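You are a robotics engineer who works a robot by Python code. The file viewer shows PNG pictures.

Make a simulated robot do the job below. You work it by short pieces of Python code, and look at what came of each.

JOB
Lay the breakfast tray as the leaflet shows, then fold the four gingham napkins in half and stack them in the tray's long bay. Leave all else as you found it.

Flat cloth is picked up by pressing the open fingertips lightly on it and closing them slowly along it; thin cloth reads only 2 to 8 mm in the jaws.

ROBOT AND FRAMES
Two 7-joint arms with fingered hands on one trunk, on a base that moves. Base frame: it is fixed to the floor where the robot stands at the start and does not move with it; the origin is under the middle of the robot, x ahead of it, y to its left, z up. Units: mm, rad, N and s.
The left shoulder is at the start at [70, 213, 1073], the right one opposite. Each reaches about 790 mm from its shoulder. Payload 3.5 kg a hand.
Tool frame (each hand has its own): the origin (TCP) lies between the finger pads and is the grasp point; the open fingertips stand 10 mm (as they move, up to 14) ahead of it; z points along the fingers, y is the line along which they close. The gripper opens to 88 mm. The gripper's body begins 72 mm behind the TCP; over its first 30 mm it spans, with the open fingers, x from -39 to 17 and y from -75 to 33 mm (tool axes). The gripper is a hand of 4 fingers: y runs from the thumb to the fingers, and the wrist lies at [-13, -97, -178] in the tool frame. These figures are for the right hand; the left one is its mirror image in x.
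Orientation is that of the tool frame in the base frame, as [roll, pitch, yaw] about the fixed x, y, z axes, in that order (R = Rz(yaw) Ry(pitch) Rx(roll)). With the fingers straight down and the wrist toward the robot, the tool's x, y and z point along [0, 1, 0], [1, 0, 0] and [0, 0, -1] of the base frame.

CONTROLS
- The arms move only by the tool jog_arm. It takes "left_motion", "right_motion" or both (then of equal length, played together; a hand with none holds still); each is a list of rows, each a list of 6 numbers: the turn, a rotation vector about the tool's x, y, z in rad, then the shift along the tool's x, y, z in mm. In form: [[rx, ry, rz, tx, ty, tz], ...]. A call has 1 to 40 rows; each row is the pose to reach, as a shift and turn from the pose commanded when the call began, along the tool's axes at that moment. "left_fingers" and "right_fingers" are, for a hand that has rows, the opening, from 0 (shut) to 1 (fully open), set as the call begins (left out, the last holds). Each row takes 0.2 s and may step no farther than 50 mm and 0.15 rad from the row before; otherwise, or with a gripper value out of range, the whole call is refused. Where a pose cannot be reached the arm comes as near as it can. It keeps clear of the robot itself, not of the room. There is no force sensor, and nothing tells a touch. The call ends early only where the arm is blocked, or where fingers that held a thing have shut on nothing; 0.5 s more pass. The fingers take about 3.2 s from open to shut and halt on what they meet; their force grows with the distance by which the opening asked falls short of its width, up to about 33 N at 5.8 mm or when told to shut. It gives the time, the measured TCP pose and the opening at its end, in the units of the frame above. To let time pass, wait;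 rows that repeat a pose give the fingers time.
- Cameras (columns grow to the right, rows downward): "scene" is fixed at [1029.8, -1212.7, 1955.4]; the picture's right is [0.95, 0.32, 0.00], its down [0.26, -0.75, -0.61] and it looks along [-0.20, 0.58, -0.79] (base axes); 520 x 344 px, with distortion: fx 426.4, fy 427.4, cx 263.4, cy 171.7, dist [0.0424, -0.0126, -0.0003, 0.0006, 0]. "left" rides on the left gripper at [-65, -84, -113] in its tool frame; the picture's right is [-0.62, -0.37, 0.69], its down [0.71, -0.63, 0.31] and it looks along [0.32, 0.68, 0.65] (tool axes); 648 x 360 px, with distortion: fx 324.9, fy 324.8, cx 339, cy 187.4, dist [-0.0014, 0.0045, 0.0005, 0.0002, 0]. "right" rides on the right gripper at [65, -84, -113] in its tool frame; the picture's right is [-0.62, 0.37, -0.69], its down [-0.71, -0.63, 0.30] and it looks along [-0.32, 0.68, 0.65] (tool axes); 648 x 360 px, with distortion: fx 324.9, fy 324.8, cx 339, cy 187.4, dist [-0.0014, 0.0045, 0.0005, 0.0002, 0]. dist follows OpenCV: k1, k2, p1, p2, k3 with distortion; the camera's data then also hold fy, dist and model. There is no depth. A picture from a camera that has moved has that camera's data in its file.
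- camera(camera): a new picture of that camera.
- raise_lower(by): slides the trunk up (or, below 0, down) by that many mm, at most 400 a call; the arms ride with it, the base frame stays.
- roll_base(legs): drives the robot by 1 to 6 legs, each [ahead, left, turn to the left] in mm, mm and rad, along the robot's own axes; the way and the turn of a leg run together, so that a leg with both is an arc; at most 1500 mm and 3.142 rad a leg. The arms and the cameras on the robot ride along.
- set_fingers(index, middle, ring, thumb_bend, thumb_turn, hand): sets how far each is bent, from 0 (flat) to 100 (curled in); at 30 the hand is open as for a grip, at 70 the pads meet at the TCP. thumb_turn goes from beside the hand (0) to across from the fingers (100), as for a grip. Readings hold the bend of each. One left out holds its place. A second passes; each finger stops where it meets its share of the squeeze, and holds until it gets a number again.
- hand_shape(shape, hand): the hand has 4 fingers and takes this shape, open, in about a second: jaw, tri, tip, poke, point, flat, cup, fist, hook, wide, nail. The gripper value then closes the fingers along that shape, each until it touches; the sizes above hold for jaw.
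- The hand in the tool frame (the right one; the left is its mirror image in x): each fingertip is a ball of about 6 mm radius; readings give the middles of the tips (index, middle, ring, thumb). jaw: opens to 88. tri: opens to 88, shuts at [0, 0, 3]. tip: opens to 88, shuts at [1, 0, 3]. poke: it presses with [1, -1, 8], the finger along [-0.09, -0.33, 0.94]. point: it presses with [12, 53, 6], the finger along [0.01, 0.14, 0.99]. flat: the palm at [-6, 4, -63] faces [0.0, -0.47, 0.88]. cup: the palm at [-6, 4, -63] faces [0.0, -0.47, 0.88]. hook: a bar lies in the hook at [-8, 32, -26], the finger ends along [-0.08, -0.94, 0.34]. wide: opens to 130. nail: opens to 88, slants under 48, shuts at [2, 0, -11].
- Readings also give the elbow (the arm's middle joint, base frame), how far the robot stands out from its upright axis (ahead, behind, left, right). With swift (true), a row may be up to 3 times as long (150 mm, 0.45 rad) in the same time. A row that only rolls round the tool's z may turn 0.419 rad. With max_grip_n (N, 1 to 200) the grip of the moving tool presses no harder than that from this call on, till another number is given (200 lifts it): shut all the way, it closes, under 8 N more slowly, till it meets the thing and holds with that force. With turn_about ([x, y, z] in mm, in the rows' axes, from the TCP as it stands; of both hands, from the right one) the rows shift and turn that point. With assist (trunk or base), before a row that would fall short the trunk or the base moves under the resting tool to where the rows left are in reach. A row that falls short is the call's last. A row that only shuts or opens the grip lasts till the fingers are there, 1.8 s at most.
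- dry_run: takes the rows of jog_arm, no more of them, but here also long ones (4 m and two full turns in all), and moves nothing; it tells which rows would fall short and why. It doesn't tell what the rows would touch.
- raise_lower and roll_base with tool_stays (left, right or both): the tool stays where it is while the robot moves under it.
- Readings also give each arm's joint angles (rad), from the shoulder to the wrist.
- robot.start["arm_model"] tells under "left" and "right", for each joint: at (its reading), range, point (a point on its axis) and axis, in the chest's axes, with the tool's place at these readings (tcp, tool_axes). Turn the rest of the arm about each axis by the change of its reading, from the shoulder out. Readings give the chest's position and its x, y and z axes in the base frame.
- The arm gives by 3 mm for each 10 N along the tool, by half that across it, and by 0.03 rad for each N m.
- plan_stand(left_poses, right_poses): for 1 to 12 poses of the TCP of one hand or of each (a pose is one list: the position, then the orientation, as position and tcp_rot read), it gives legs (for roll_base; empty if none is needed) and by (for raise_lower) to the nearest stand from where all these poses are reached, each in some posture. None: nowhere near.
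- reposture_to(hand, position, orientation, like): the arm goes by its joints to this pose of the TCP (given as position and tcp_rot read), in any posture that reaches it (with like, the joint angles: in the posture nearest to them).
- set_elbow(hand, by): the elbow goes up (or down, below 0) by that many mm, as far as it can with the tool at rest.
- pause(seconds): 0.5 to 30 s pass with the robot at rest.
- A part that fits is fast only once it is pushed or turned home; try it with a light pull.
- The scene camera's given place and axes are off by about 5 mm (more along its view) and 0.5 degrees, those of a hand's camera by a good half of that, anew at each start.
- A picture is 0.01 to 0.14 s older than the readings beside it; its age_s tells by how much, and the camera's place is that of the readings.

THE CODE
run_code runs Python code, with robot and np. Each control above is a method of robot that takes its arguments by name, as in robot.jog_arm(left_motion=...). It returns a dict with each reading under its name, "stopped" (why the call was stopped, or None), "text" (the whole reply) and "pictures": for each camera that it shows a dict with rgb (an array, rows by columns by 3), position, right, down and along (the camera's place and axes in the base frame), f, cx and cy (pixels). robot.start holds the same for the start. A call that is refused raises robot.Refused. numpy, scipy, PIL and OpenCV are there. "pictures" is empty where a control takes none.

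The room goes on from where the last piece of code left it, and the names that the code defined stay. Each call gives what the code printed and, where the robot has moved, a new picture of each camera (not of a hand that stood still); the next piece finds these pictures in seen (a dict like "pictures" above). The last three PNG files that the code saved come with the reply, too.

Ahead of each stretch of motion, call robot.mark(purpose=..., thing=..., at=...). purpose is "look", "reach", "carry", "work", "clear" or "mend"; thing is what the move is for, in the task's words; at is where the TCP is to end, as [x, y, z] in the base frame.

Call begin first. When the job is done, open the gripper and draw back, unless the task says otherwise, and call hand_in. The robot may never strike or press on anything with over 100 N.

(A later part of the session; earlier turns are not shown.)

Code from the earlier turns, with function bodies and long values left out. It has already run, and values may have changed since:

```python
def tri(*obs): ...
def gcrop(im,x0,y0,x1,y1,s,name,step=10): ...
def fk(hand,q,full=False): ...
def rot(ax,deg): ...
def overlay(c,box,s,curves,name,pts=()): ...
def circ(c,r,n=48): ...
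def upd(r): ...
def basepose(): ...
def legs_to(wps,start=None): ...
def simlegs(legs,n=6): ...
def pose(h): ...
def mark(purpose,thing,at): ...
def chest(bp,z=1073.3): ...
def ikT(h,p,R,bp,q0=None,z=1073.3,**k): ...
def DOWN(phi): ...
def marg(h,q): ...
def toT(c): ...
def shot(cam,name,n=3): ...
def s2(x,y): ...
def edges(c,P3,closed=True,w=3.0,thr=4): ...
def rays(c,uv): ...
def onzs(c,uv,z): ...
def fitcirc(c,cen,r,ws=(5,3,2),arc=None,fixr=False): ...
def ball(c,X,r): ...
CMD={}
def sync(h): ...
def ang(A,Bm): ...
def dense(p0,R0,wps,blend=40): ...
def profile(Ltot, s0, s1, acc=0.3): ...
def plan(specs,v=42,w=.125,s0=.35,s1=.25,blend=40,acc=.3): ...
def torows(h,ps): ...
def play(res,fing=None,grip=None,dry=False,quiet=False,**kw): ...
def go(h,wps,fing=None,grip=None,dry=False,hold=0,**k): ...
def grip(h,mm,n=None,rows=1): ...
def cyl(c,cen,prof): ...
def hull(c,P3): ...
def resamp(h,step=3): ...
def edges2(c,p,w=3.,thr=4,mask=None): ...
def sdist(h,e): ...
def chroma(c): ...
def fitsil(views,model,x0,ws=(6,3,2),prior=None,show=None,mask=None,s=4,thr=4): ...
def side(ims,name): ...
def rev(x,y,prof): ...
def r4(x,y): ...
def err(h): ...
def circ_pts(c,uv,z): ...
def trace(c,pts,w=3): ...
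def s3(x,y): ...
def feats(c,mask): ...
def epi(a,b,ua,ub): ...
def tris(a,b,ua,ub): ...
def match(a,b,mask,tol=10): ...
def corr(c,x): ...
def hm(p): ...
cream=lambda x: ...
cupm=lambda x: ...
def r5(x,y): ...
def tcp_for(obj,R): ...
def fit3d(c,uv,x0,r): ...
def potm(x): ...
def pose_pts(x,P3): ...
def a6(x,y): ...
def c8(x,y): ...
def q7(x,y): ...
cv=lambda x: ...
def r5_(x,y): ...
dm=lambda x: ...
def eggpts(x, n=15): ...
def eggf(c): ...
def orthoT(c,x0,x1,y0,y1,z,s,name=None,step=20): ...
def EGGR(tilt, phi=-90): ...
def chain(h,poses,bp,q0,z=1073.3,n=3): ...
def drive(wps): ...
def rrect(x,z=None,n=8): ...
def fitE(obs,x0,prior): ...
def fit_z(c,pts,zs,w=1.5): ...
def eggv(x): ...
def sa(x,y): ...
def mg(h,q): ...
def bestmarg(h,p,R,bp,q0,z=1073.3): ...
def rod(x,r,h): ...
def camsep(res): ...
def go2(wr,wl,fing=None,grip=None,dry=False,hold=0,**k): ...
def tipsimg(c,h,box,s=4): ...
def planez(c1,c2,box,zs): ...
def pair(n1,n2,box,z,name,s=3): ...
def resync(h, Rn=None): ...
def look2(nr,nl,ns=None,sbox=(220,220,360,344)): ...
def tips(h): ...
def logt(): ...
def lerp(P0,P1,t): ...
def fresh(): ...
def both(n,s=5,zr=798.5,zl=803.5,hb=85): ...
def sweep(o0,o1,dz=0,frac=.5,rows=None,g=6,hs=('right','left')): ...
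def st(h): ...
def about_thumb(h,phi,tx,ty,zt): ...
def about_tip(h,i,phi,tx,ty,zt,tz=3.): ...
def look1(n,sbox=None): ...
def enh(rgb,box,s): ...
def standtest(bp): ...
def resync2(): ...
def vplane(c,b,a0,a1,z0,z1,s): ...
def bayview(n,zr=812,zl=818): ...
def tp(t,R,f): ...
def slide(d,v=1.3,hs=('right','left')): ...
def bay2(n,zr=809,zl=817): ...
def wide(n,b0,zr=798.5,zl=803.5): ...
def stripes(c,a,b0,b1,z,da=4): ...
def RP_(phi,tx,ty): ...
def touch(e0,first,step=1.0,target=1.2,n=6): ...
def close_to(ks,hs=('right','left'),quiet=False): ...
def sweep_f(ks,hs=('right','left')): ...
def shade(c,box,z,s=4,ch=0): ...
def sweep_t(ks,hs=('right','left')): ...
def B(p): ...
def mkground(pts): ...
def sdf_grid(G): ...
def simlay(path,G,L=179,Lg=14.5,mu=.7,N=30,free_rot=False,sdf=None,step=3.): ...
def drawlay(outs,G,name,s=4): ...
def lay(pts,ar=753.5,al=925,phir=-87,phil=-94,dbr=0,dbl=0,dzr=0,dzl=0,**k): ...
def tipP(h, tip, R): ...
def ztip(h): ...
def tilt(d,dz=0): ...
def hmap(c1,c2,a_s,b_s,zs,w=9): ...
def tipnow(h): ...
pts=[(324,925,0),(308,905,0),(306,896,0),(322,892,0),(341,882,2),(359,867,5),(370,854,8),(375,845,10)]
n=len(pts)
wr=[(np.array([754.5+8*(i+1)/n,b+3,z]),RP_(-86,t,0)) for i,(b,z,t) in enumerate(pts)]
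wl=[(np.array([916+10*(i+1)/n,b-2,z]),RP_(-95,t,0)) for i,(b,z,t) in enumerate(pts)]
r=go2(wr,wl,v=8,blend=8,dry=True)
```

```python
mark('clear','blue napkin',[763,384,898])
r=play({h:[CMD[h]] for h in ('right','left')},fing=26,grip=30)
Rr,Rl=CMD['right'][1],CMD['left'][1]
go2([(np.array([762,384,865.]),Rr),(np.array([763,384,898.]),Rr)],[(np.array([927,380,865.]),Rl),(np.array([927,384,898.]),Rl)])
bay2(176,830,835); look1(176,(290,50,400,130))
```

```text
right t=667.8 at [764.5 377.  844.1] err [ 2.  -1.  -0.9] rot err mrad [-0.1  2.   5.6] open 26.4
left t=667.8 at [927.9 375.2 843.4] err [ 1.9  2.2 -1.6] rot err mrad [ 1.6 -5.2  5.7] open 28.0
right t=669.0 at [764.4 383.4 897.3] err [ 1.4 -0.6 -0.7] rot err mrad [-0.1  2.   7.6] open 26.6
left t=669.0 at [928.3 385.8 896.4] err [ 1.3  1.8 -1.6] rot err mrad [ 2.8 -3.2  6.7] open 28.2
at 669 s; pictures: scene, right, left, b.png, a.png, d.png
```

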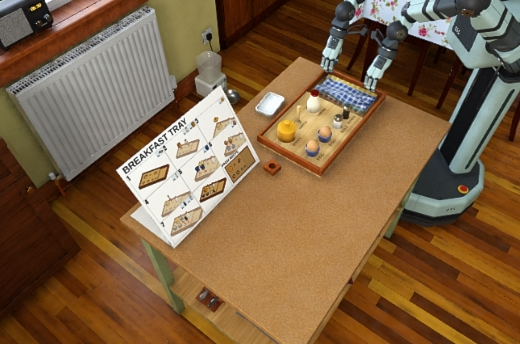

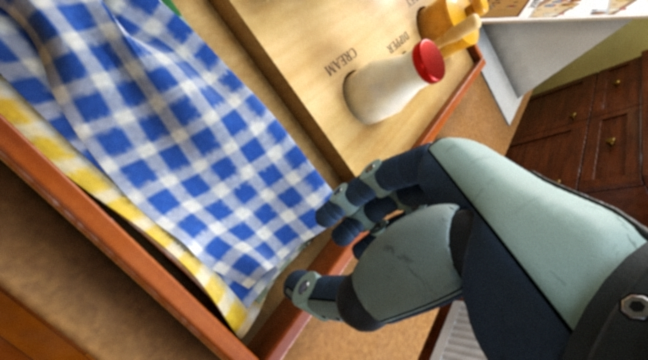

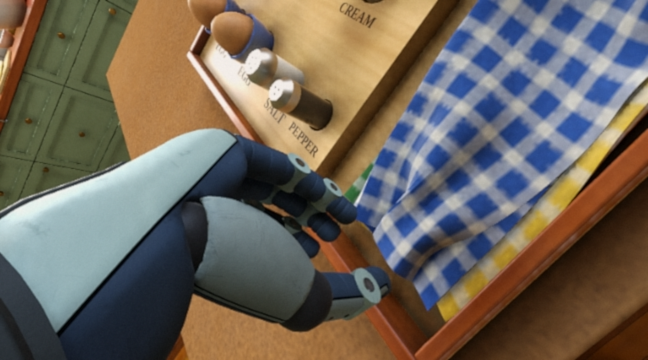

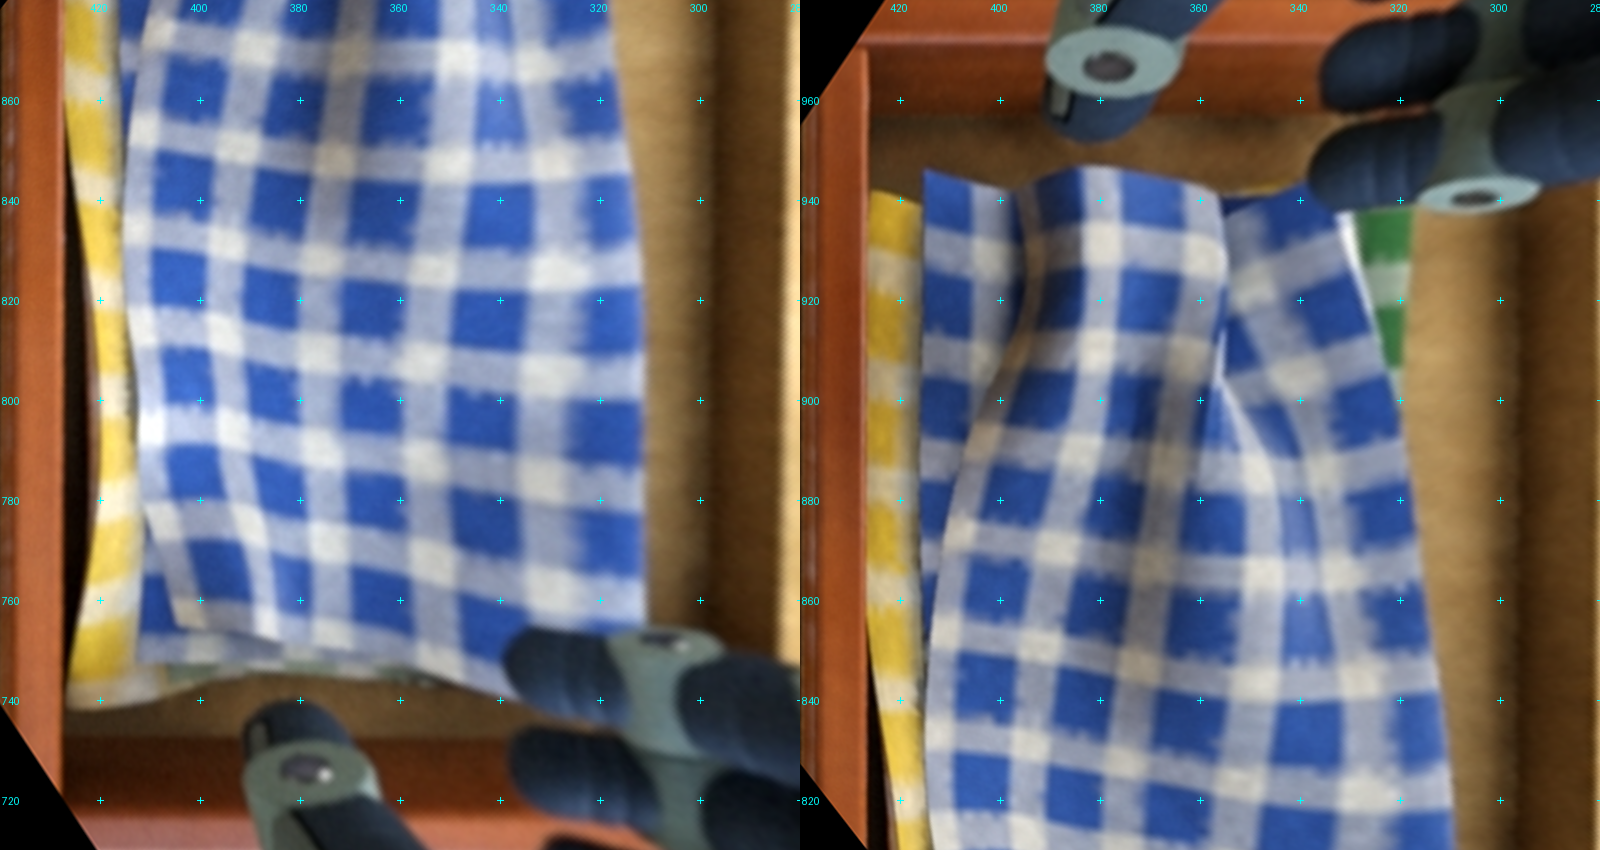

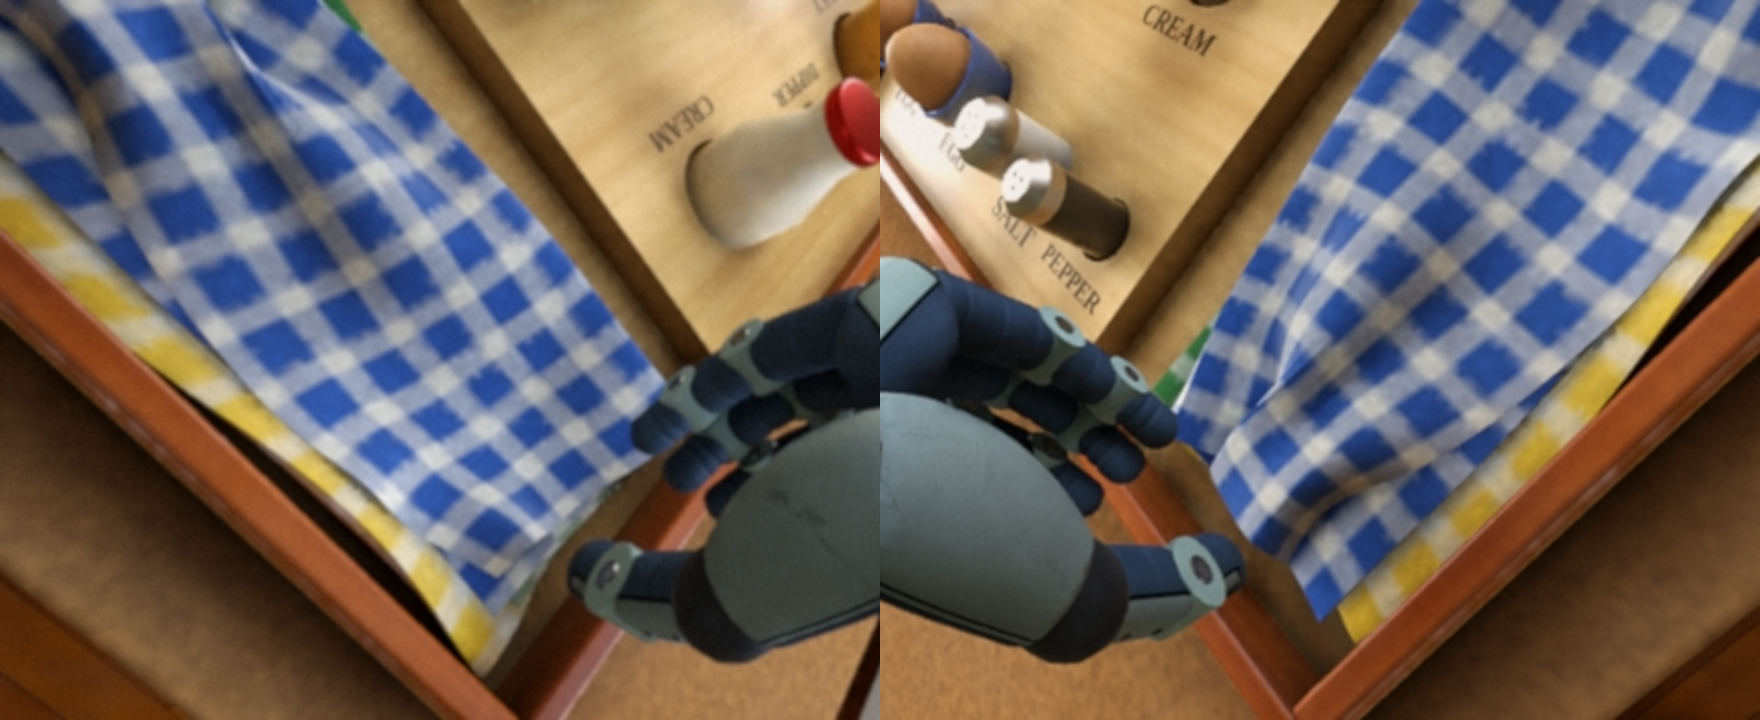

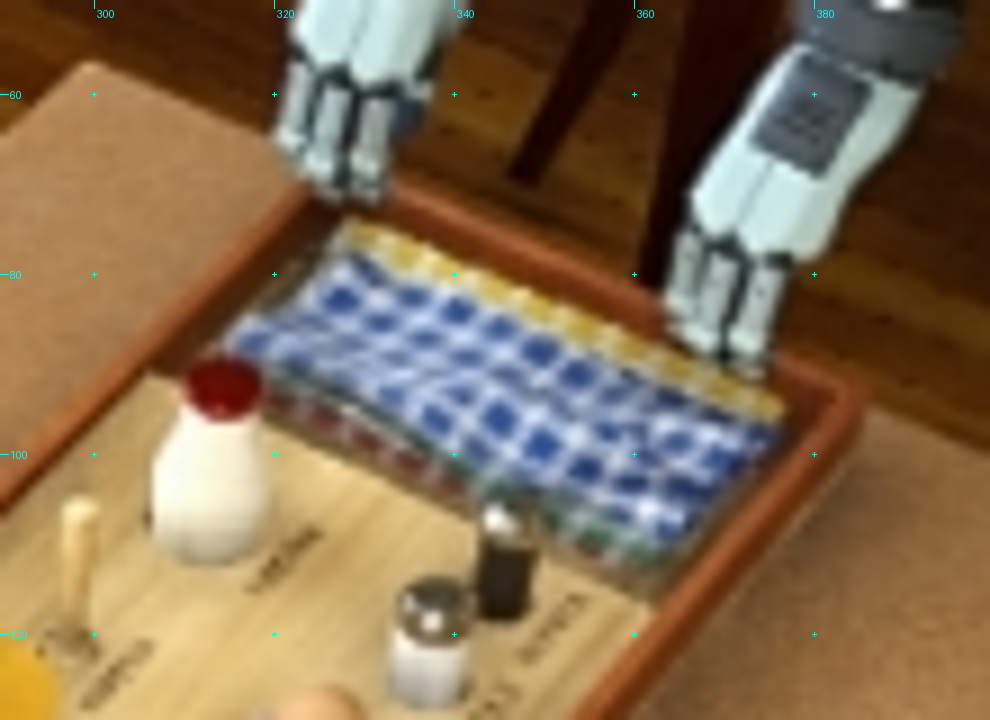

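```python
cr=shot('right','R177',1);cl=shot('left','L177',1)
gcrop(cl['rgb'],340,100,560,330,5,'a.png',20)
gcrop(cr['rgb'],0,0,220,200,5,'b.png',20)
```

```text
at 669 s; pictures: a.png, b.png
```

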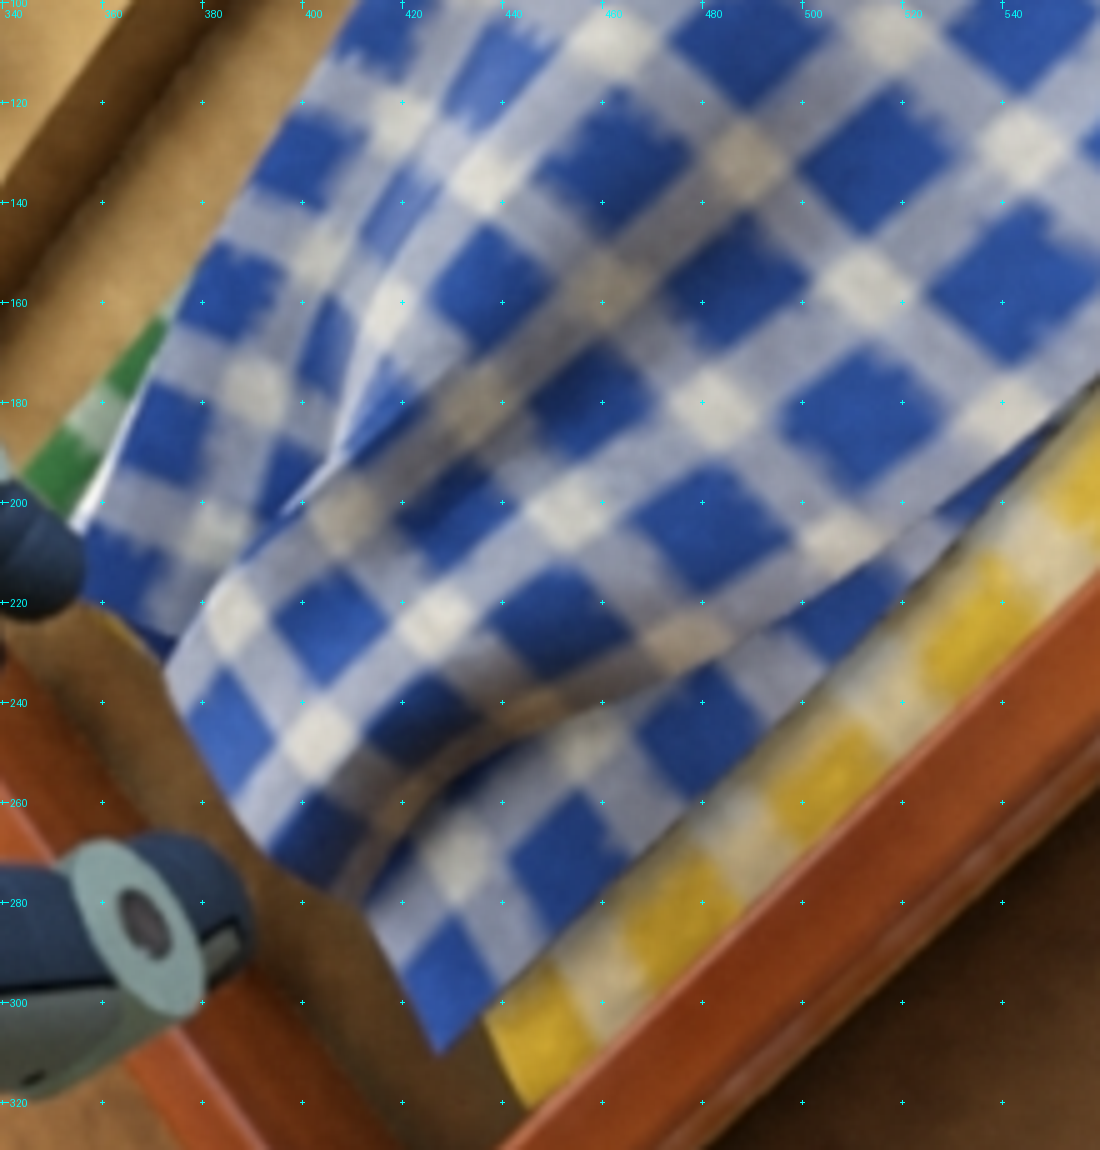

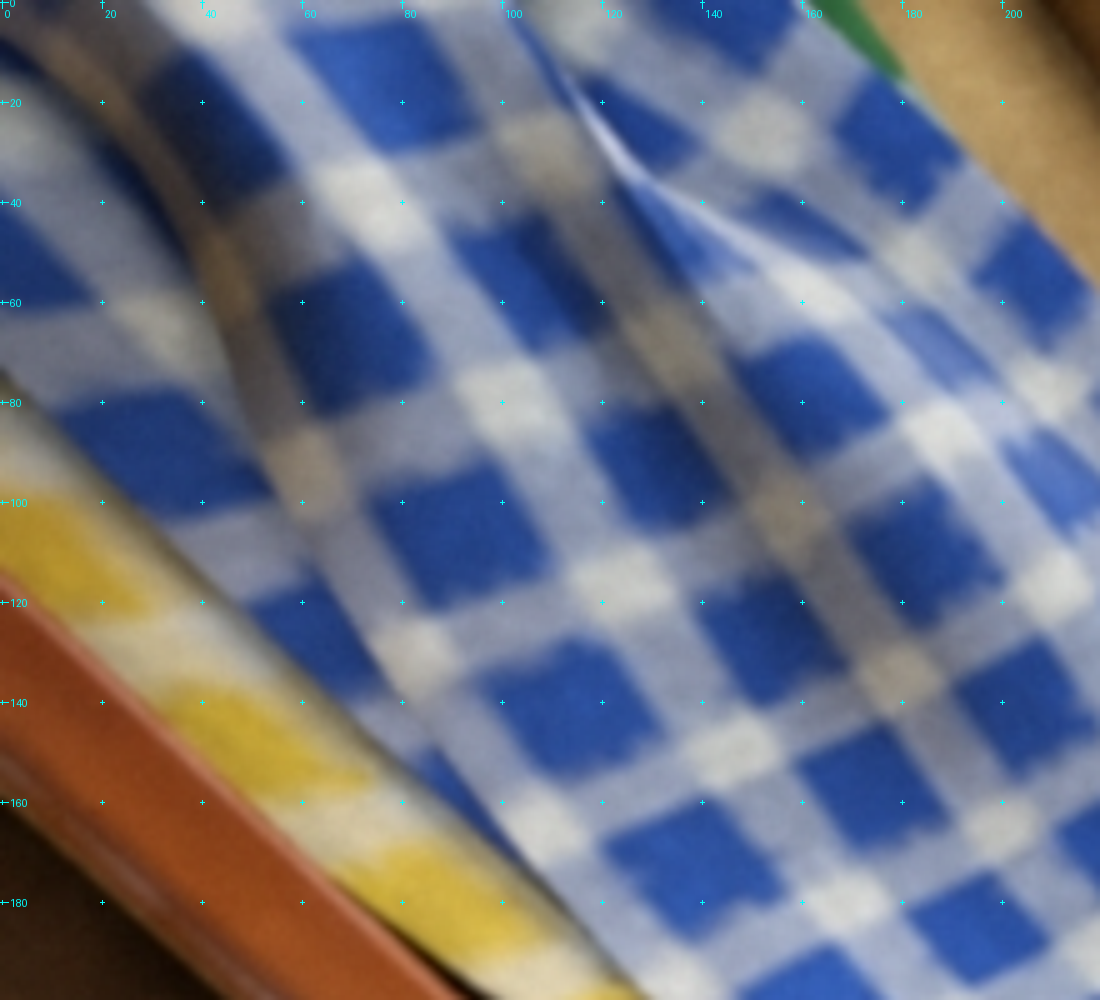

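```python
Lp={(0,2):(446,242),(0,3):(477,228),(0,4):(509,208),(0,5):(542,183),(1,1):(403,247),(1,2):(427,224),(1,3):(453,202),(1,4):(482,181),(1,5):(513,157),(1,6):(544,129),
(2,2):(408,204),(2,3):(433,182),(2,4):(461,157),(2,5):(488,131),(2,6):(518,105),(3,3):(417,163),(3,4):(437,135),(3,5):(461,108),(4,2):(390,177),(4,3):(403,151),(4,4):(419,124),(9,1):(431,272),(9,2):(456,248)}
Rp={(0,2):(45,55),(0,3):(61,94),(0,4):(83,130),(0,5):(108,165),(1,1):(42,2),(1,2):(74,40),(1,3):(101,80),(1,4):(124,117),(1,5):(146,150),(1,6):(167,180),
(2,2):(108,30),(2,3):(133,68),(2,4):(157,103),(2,5):(179,135),(2,6):(200,165),(3,3):(162,58),(3,4):(187,87),(3,5):(210,116),(4,2):(152,26),(4,3):(181,52),(4,4):(209,77),(9,1):(3,22),(9,2):(33,64)}
for k in Lp:
    X,e=tri((cl,*Lp[k]),(cr,*Rp[k]));print(k,X.round(1),round(e[0],1))
```

```text
(0, 2) [910.8 395.3 828.9] 0.6
(0, 3) [892.4 402.8 829.2] 0.6
(0, 4) [872.9 408.3 832.8] 0.3
(0, 5) [853.4 411.9 835. ] 0.3
(1, 1) [932.  379.  831.3] 1.3
(1, 2) [909.2 382.6 837.1] 0.9
(1, 3) [889.5 384.8 834. ] 1.3
(1, 4) [870.2 387.9 830.4] 1.2
(1, 5) [850.4 392.3 832.7] 1.0
(1, 6) [831.7 396.6 839. ] 1.3
(2, 2) [908.2 365.7 837.9] 1.5
(2, 3) [888.  368.2 836. ] 1.6
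(2, 4) [866.5 372.7 839.4] 1.4
(2, 5) [846.9 375.8 840.9] 1.6
(2, 6) [827.9 378.2 839.8] 1.3
(3, 3) [885.  353.7 840.6] 1.5
(3, 4) [864.6 356.8 847.9] 1.9
(3, 5) [845.5 358.7 849.9] 1.7
(4, 2) [903.9 342.4 835.9] 2.0
(4, 3) [885.  339.4 838. ] 2.3
(4, 4) [865.5 336.7 839.5] 1.8
(9, 1) [933.1 397.7 821.2] 0.5
(9, 2) [909.4 401.7 827.8] 0.8
at 669 s; pictures: none, as the robot has not moved
```

```python
Rr=RP_(-82,18,5);Rl=RP_(-96,23,-5)
wr=[tipP('right',[767,384,858],Rr),tipP('right',[767,384,846],Rr)]
wl=[tipP('left',[925,386,858],Rl),tipP('left',[925,386,846],Rl)]
res=plan({'right':wr,'left':wl});print(camsep(res),len(res['right']))
r=go2(wr+[tipP('right',[767,384,820],Rr)]*2,wl+[tipP('left',[925,384,819],Rl),tipP('left',[925,403,819],Rl)],dry=True)
```

```text
43.52198513925522 5
6 rows: every row is in reach
left fingertips at the last pose, as now bent (base frame): [[988.0, 102.0, 814.0], [1001.0, 97.0, 813.0], [1014.0, 90.0, 814.0], [1006.0, 132.0, 830.0]]
right fingertips at the last pose, as now bent (base frame): [[861.0, 120.0, 816.0], [847.0, 123.0, 815.0], [833.0, 124.0, 817.0], [861.0, 157.0, 829.0]]
at 669 s; pictures: scene
```

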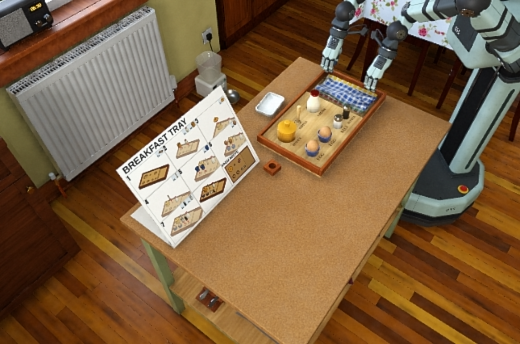

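```python
mark('reach','blue napkin',tipP('left',[925,386,846],Rl)[0])
go2(wr,wl,fing=2,v=25)
st('right');st('left');print(tipnow('right'),tipnow('left'))
bay2(178,830,828); look1(178)
```

```text
right t=670.4 at [776.6 389.2 850.9] err [ 1.6 -0.5 -0.5] rot err mrad [0.3 0.  3.9] open 3.5
left t=670.4 at [917.9 393.1 850.2] err [ 1.1  2.2 -1.6] rot err mrad [ 4.4 -5.6  4.6] open 7.2
right bend [71.0, 70.0, 69.0, 68.0, 100.0] z 850.9 err [ 1.6 -0.5 -0.5] rot [0.3 0.  3.9] tipsz [847.4 845.5 847.2 851.1] tips b [386.3 383.7 379.  394.6]
left bend [71.0, 70.0, 69.0, 76.0, 100.0] z 850.2 err [ 1.1  2.2 -1.6] rot [ 4.4 -5.6  4.6] tipsz [846.5 844.4 845.3 851.4] tips b [390.5 387.9 383.8 396.1]
[767. 384. 846.] [925. 386. 846.]
at 670 s; pictures: scene, right, left, b.png, a.png
```

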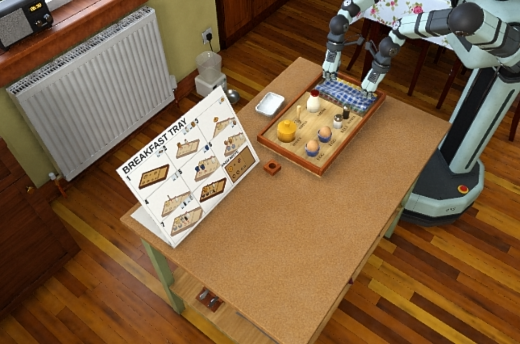

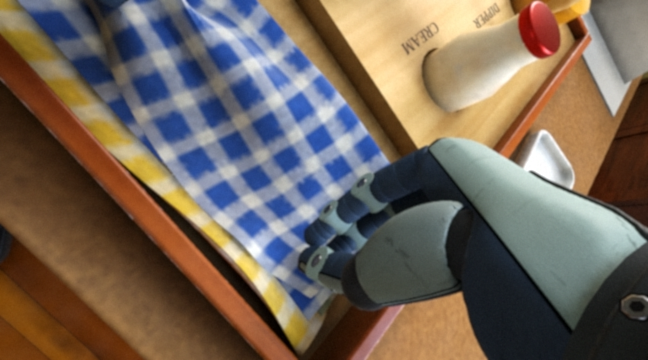

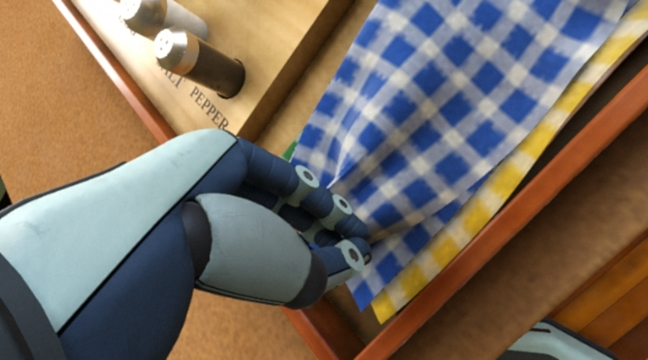

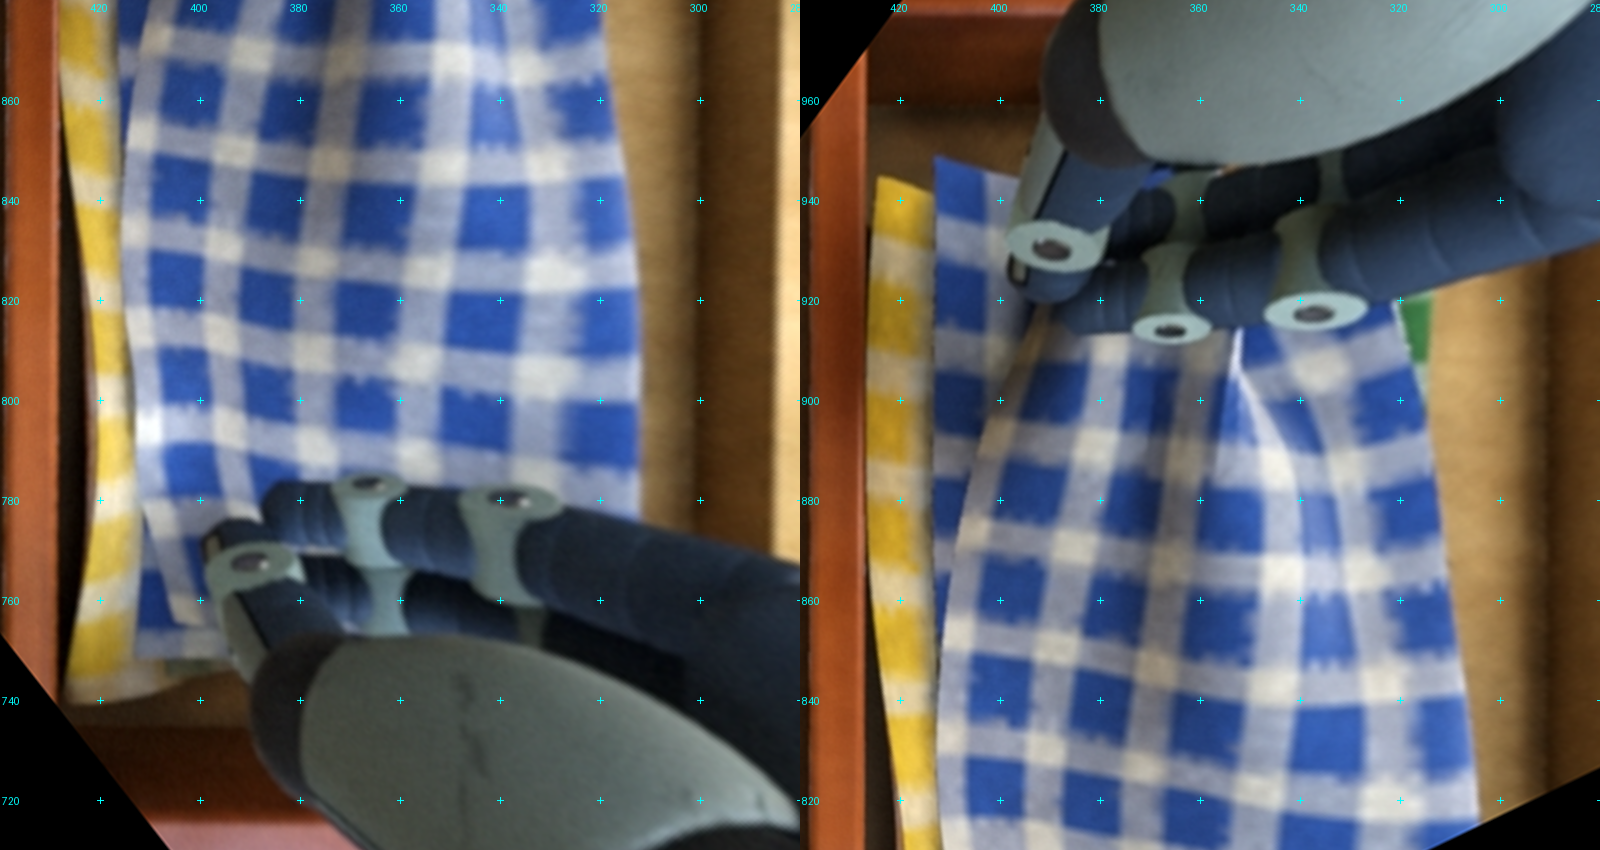

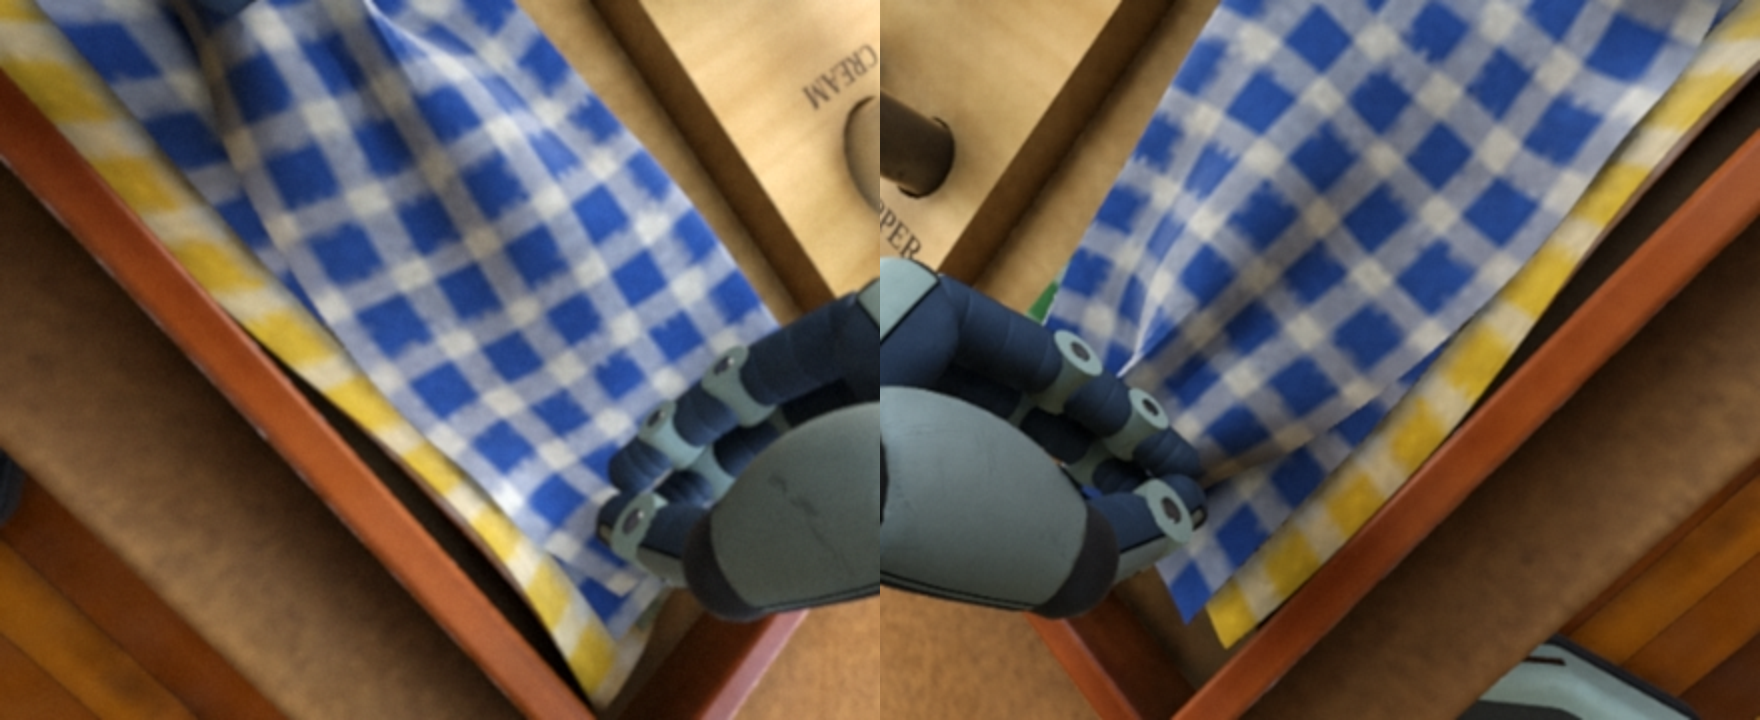

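```python
mark('work','blue napkin',tipP('left',[925,383,821],Rl)[0])
e0={h:err(h)[2] for h in ('right','left')}
go2([tipP('right',[767,384,826],Rr)],[tipP('left',[925,383,826],Rl)],v=5)
st('right');st('left')
bay2(179,826,824); look1(179)
```

```text
right t=672.1 at [777.1 388.7 830.7] err [ 2.1 -1.  -0.7] rot err mrad [0.3 0.  3.9] open 1.8
left t=672.1 at [918.5 389.5 830.4] err [ 1.7  1.6 -1.4] rot err mrad [ 4.5 -3.6  5.6] open 1.8
right bend [69.0, 69.0, 69.0, 70.0, 100.0] z 830.7 err [ 2.1 -1.  -0.7] rot [0.3 0.  3.9] tipsz [826.4 825.6 827.  829.6] tips b [383.2 381.6 378.4 396.5]
left bend [68.0, 69.0, 69.0, 69.0, 100.0] z 830.4 err [ 1.7  1.6 -1.4] rot [ 4.5 -3.6  5.6] tipsz [824.8 824.  825.5 831.1] tips b [385.4 383.4 380.3 396.6]
at 672 s; pictures: scene, right, left, b.png, a.png
```

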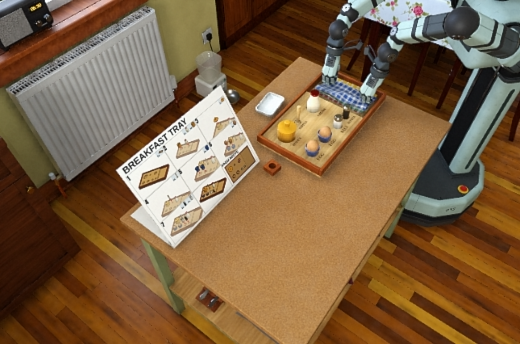

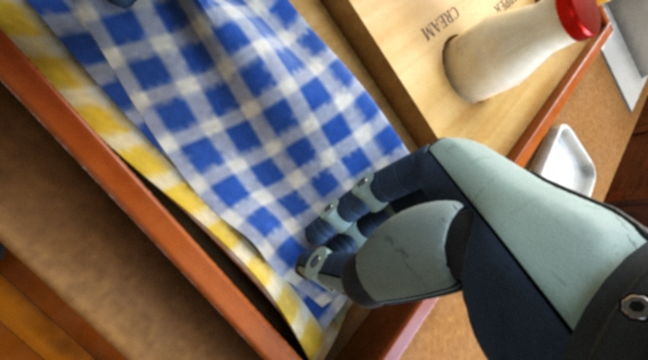

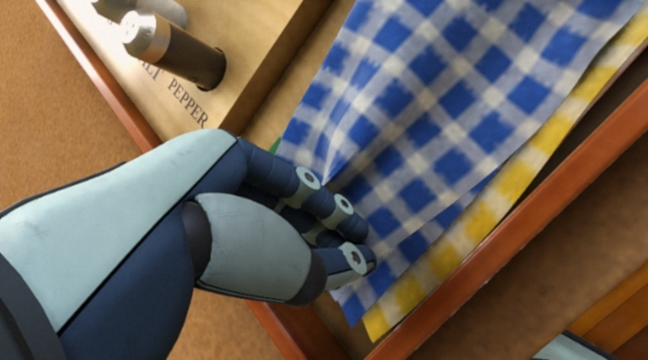

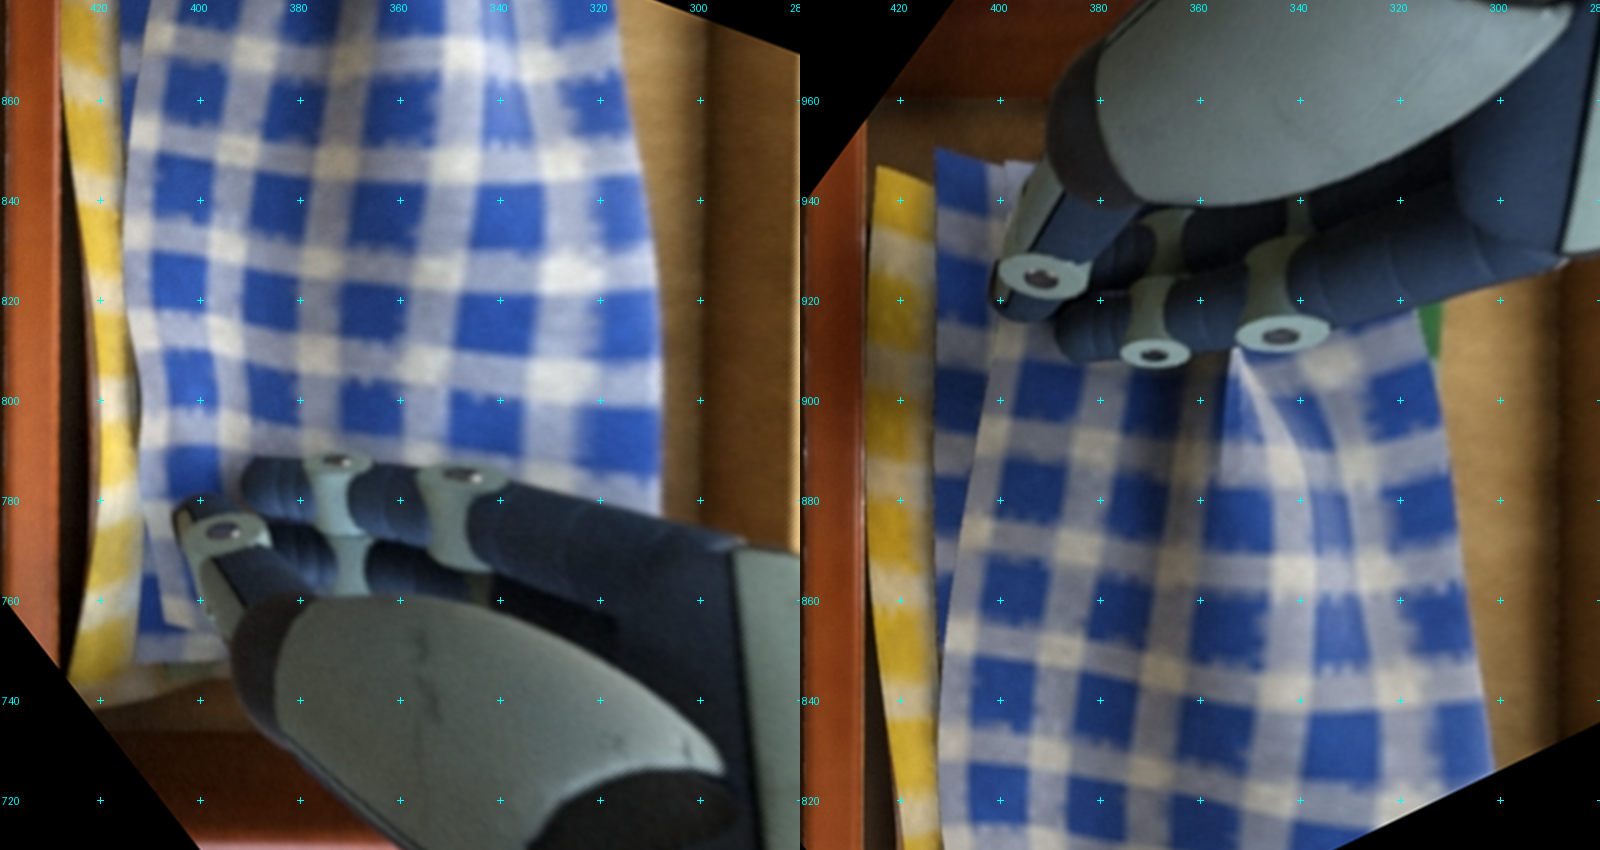

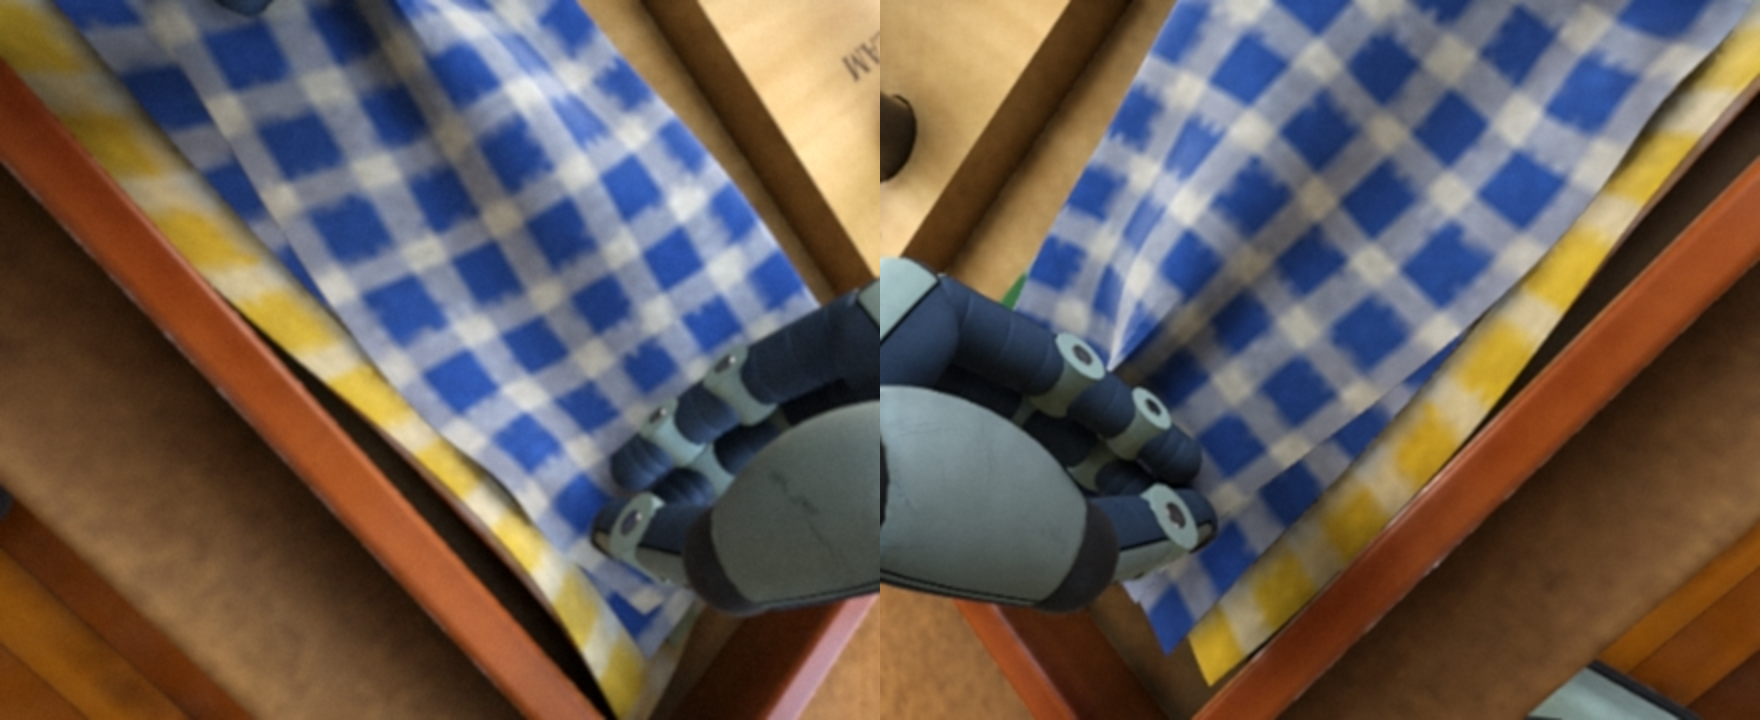

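```python
play({h:[(CMD[h][0]-[0,0,2.5],CMD[h][1])] for h in ('right','left')})
slide({'left':[0,7,0]},1.3)
st('left')
bay2(180,826,824); look1(180)
```

```text
right t=672.7 at [776.9 388.7 828.4] err [ 1.9 -1.  -0.5] rot err mrad [-1.7 -0.2  3.7] open 1.8
left t=672.7 at [918.4 389.4 827.7] err [ 1.6  1.5 -1.6] rot err mrad [ 4.4 -5.6  4.6] open 1.8
left t=674.1 at [918.8 396.5 828.3] err [ 2.   1.6 -1. ] rot err mrad [ 4.4 -5.6  4.6] open 1.8
left bend [68.0, 69.0, 69.0, 69.0, 100.0] z 828.3 err [ 2.   1.6 -1. ] rot [ 4.4 -5.6  4.6] tipsz [822.7 821.9 823.4 829. ] tips b [392.4 390.4 387.3 403.6]
at 674 s; pictures: scene, left, b.png, a.png
```

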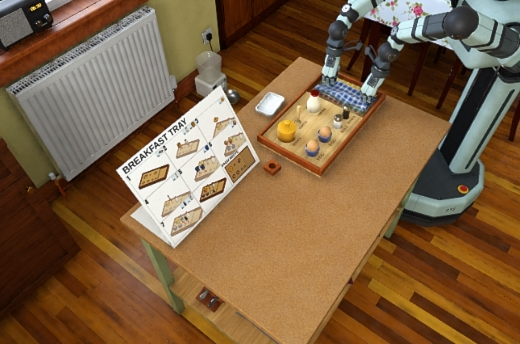

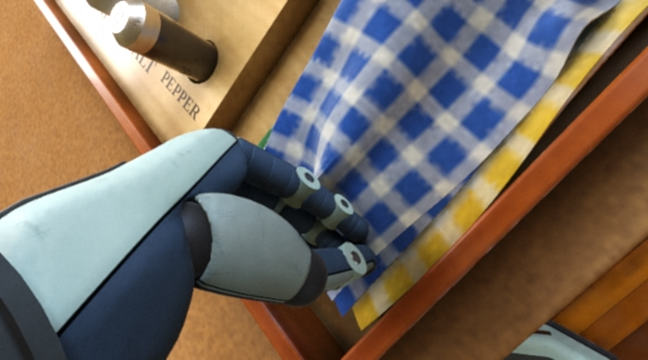

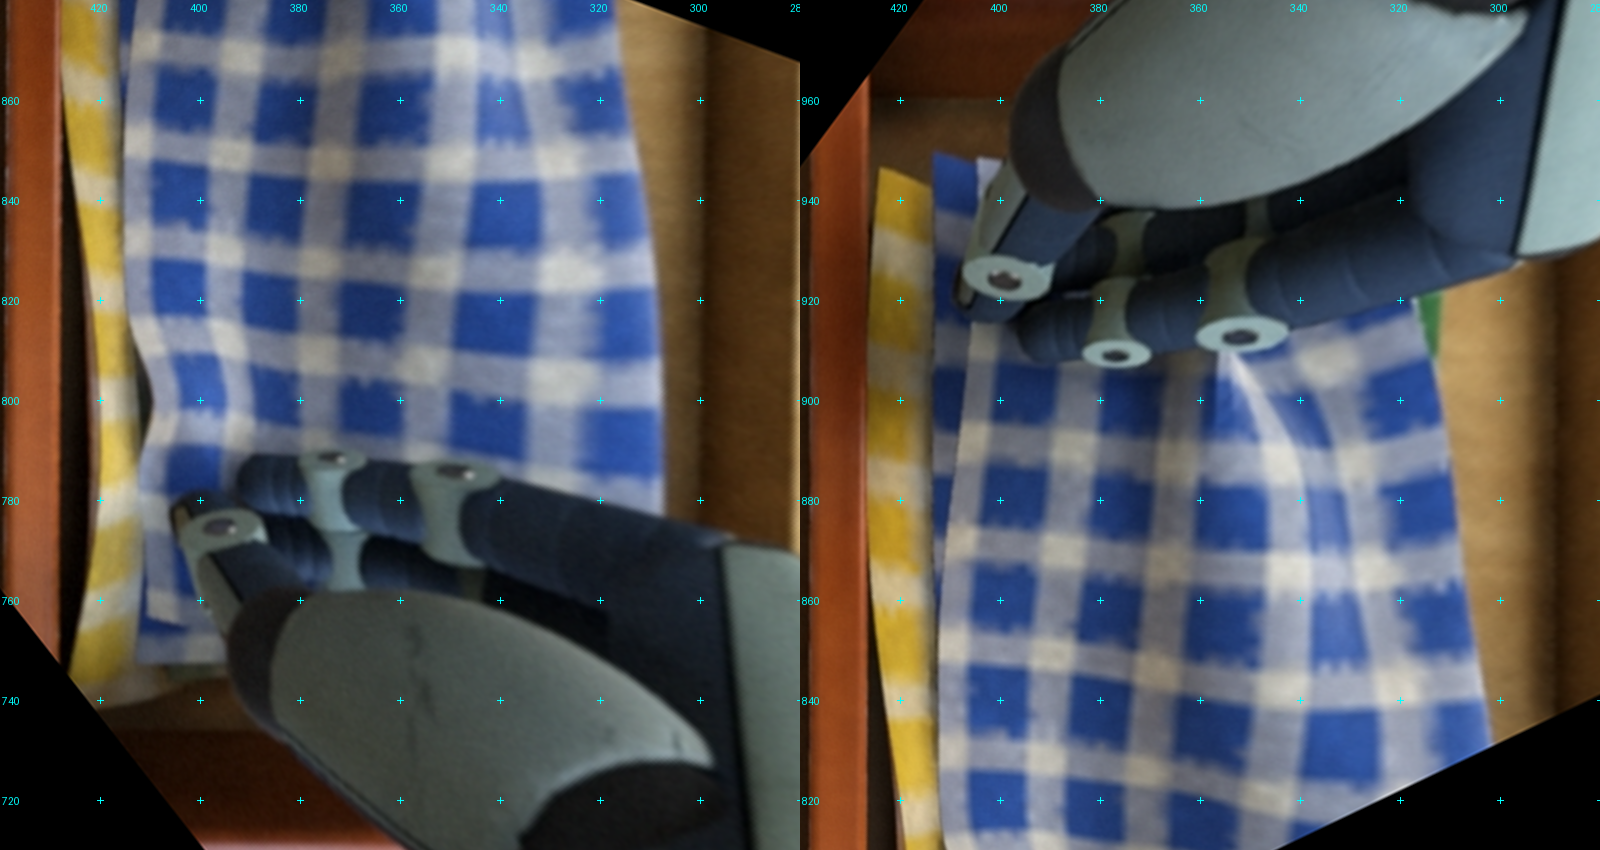

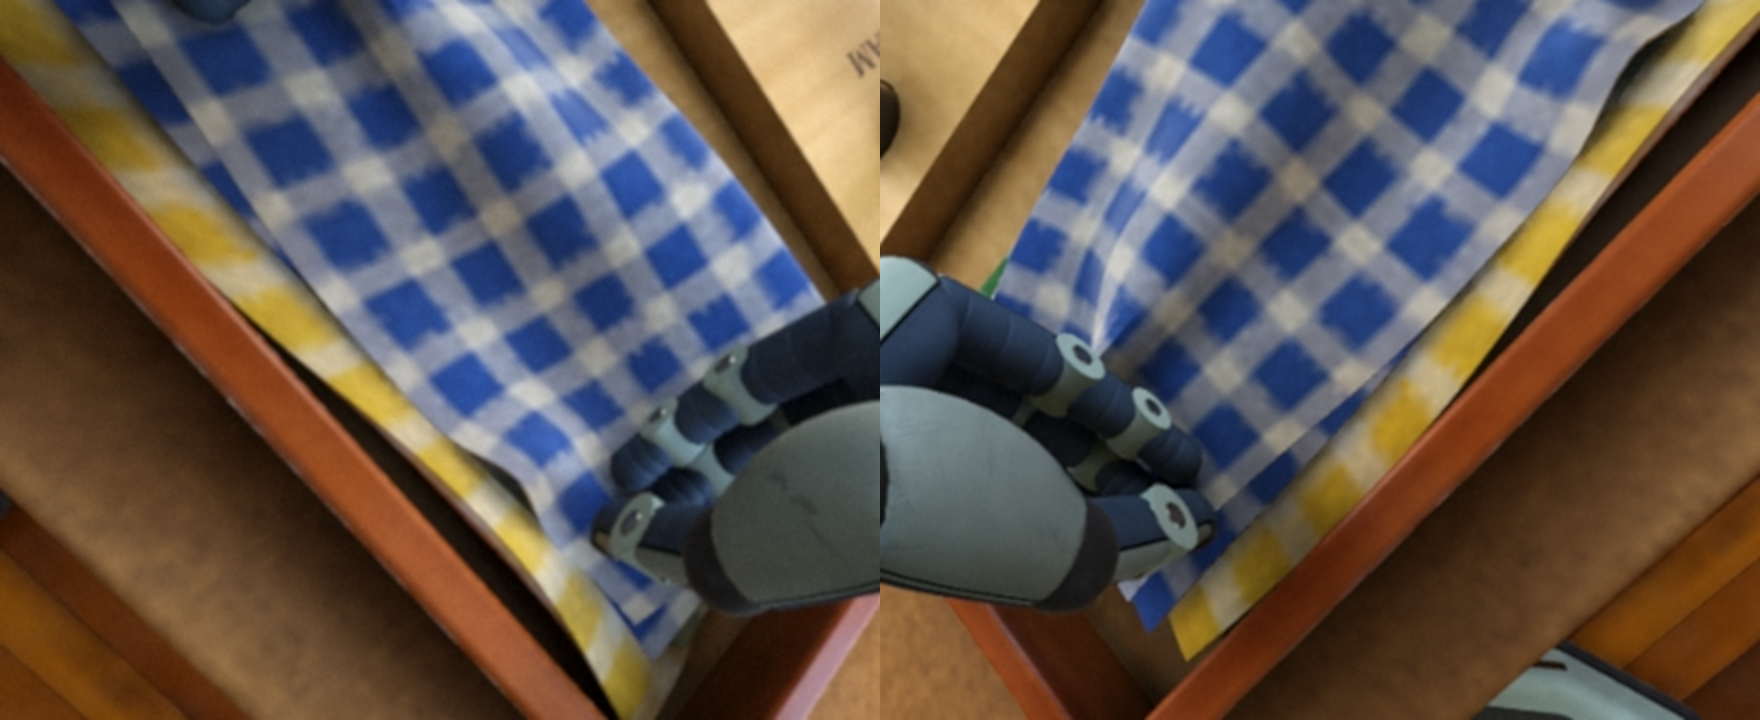

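```python
slide({'left':[0,9.5,-.3],'right':[-6,1,-.8]},1.3)
st('left');st('right')
bay2(181,826,824); look1(181)
```

```text
left t=676.1 at [919.2 406.3 828.2] err [ 2.4  1.9 -0.8] rot err mrad [ 4.4 -5.6  4.6] open 1.8
right t=676.1 at [771.3 389.9 827.8] err [ 2.3 -0.8 -0.3] rot err mrad [-1.7 -0.2  3.7] open 1.8
left bend [68.0, 69.0, 69.0, 69.0, 100.0] z 828.2 err [ 2.4  1.9 -0.8] rot [ 4.4 -5.6  4.6] tipsz [822.6 821.8 823.3 828.9] tips b [402.2 400.1 397.  413.4]
right bend [69.0, 69.0, 69.0, 70.0, 100.0] z 827.8 err [ 2.3 -0.8 -0.3] rot [-1.7 -0.2  3.7] tipsz [823.5 822.7 824.2 826.7] tips b [384.4 382.8 379.6 397.7]
at 676 s; pictures: scene, right, left, b.png, a.png
```

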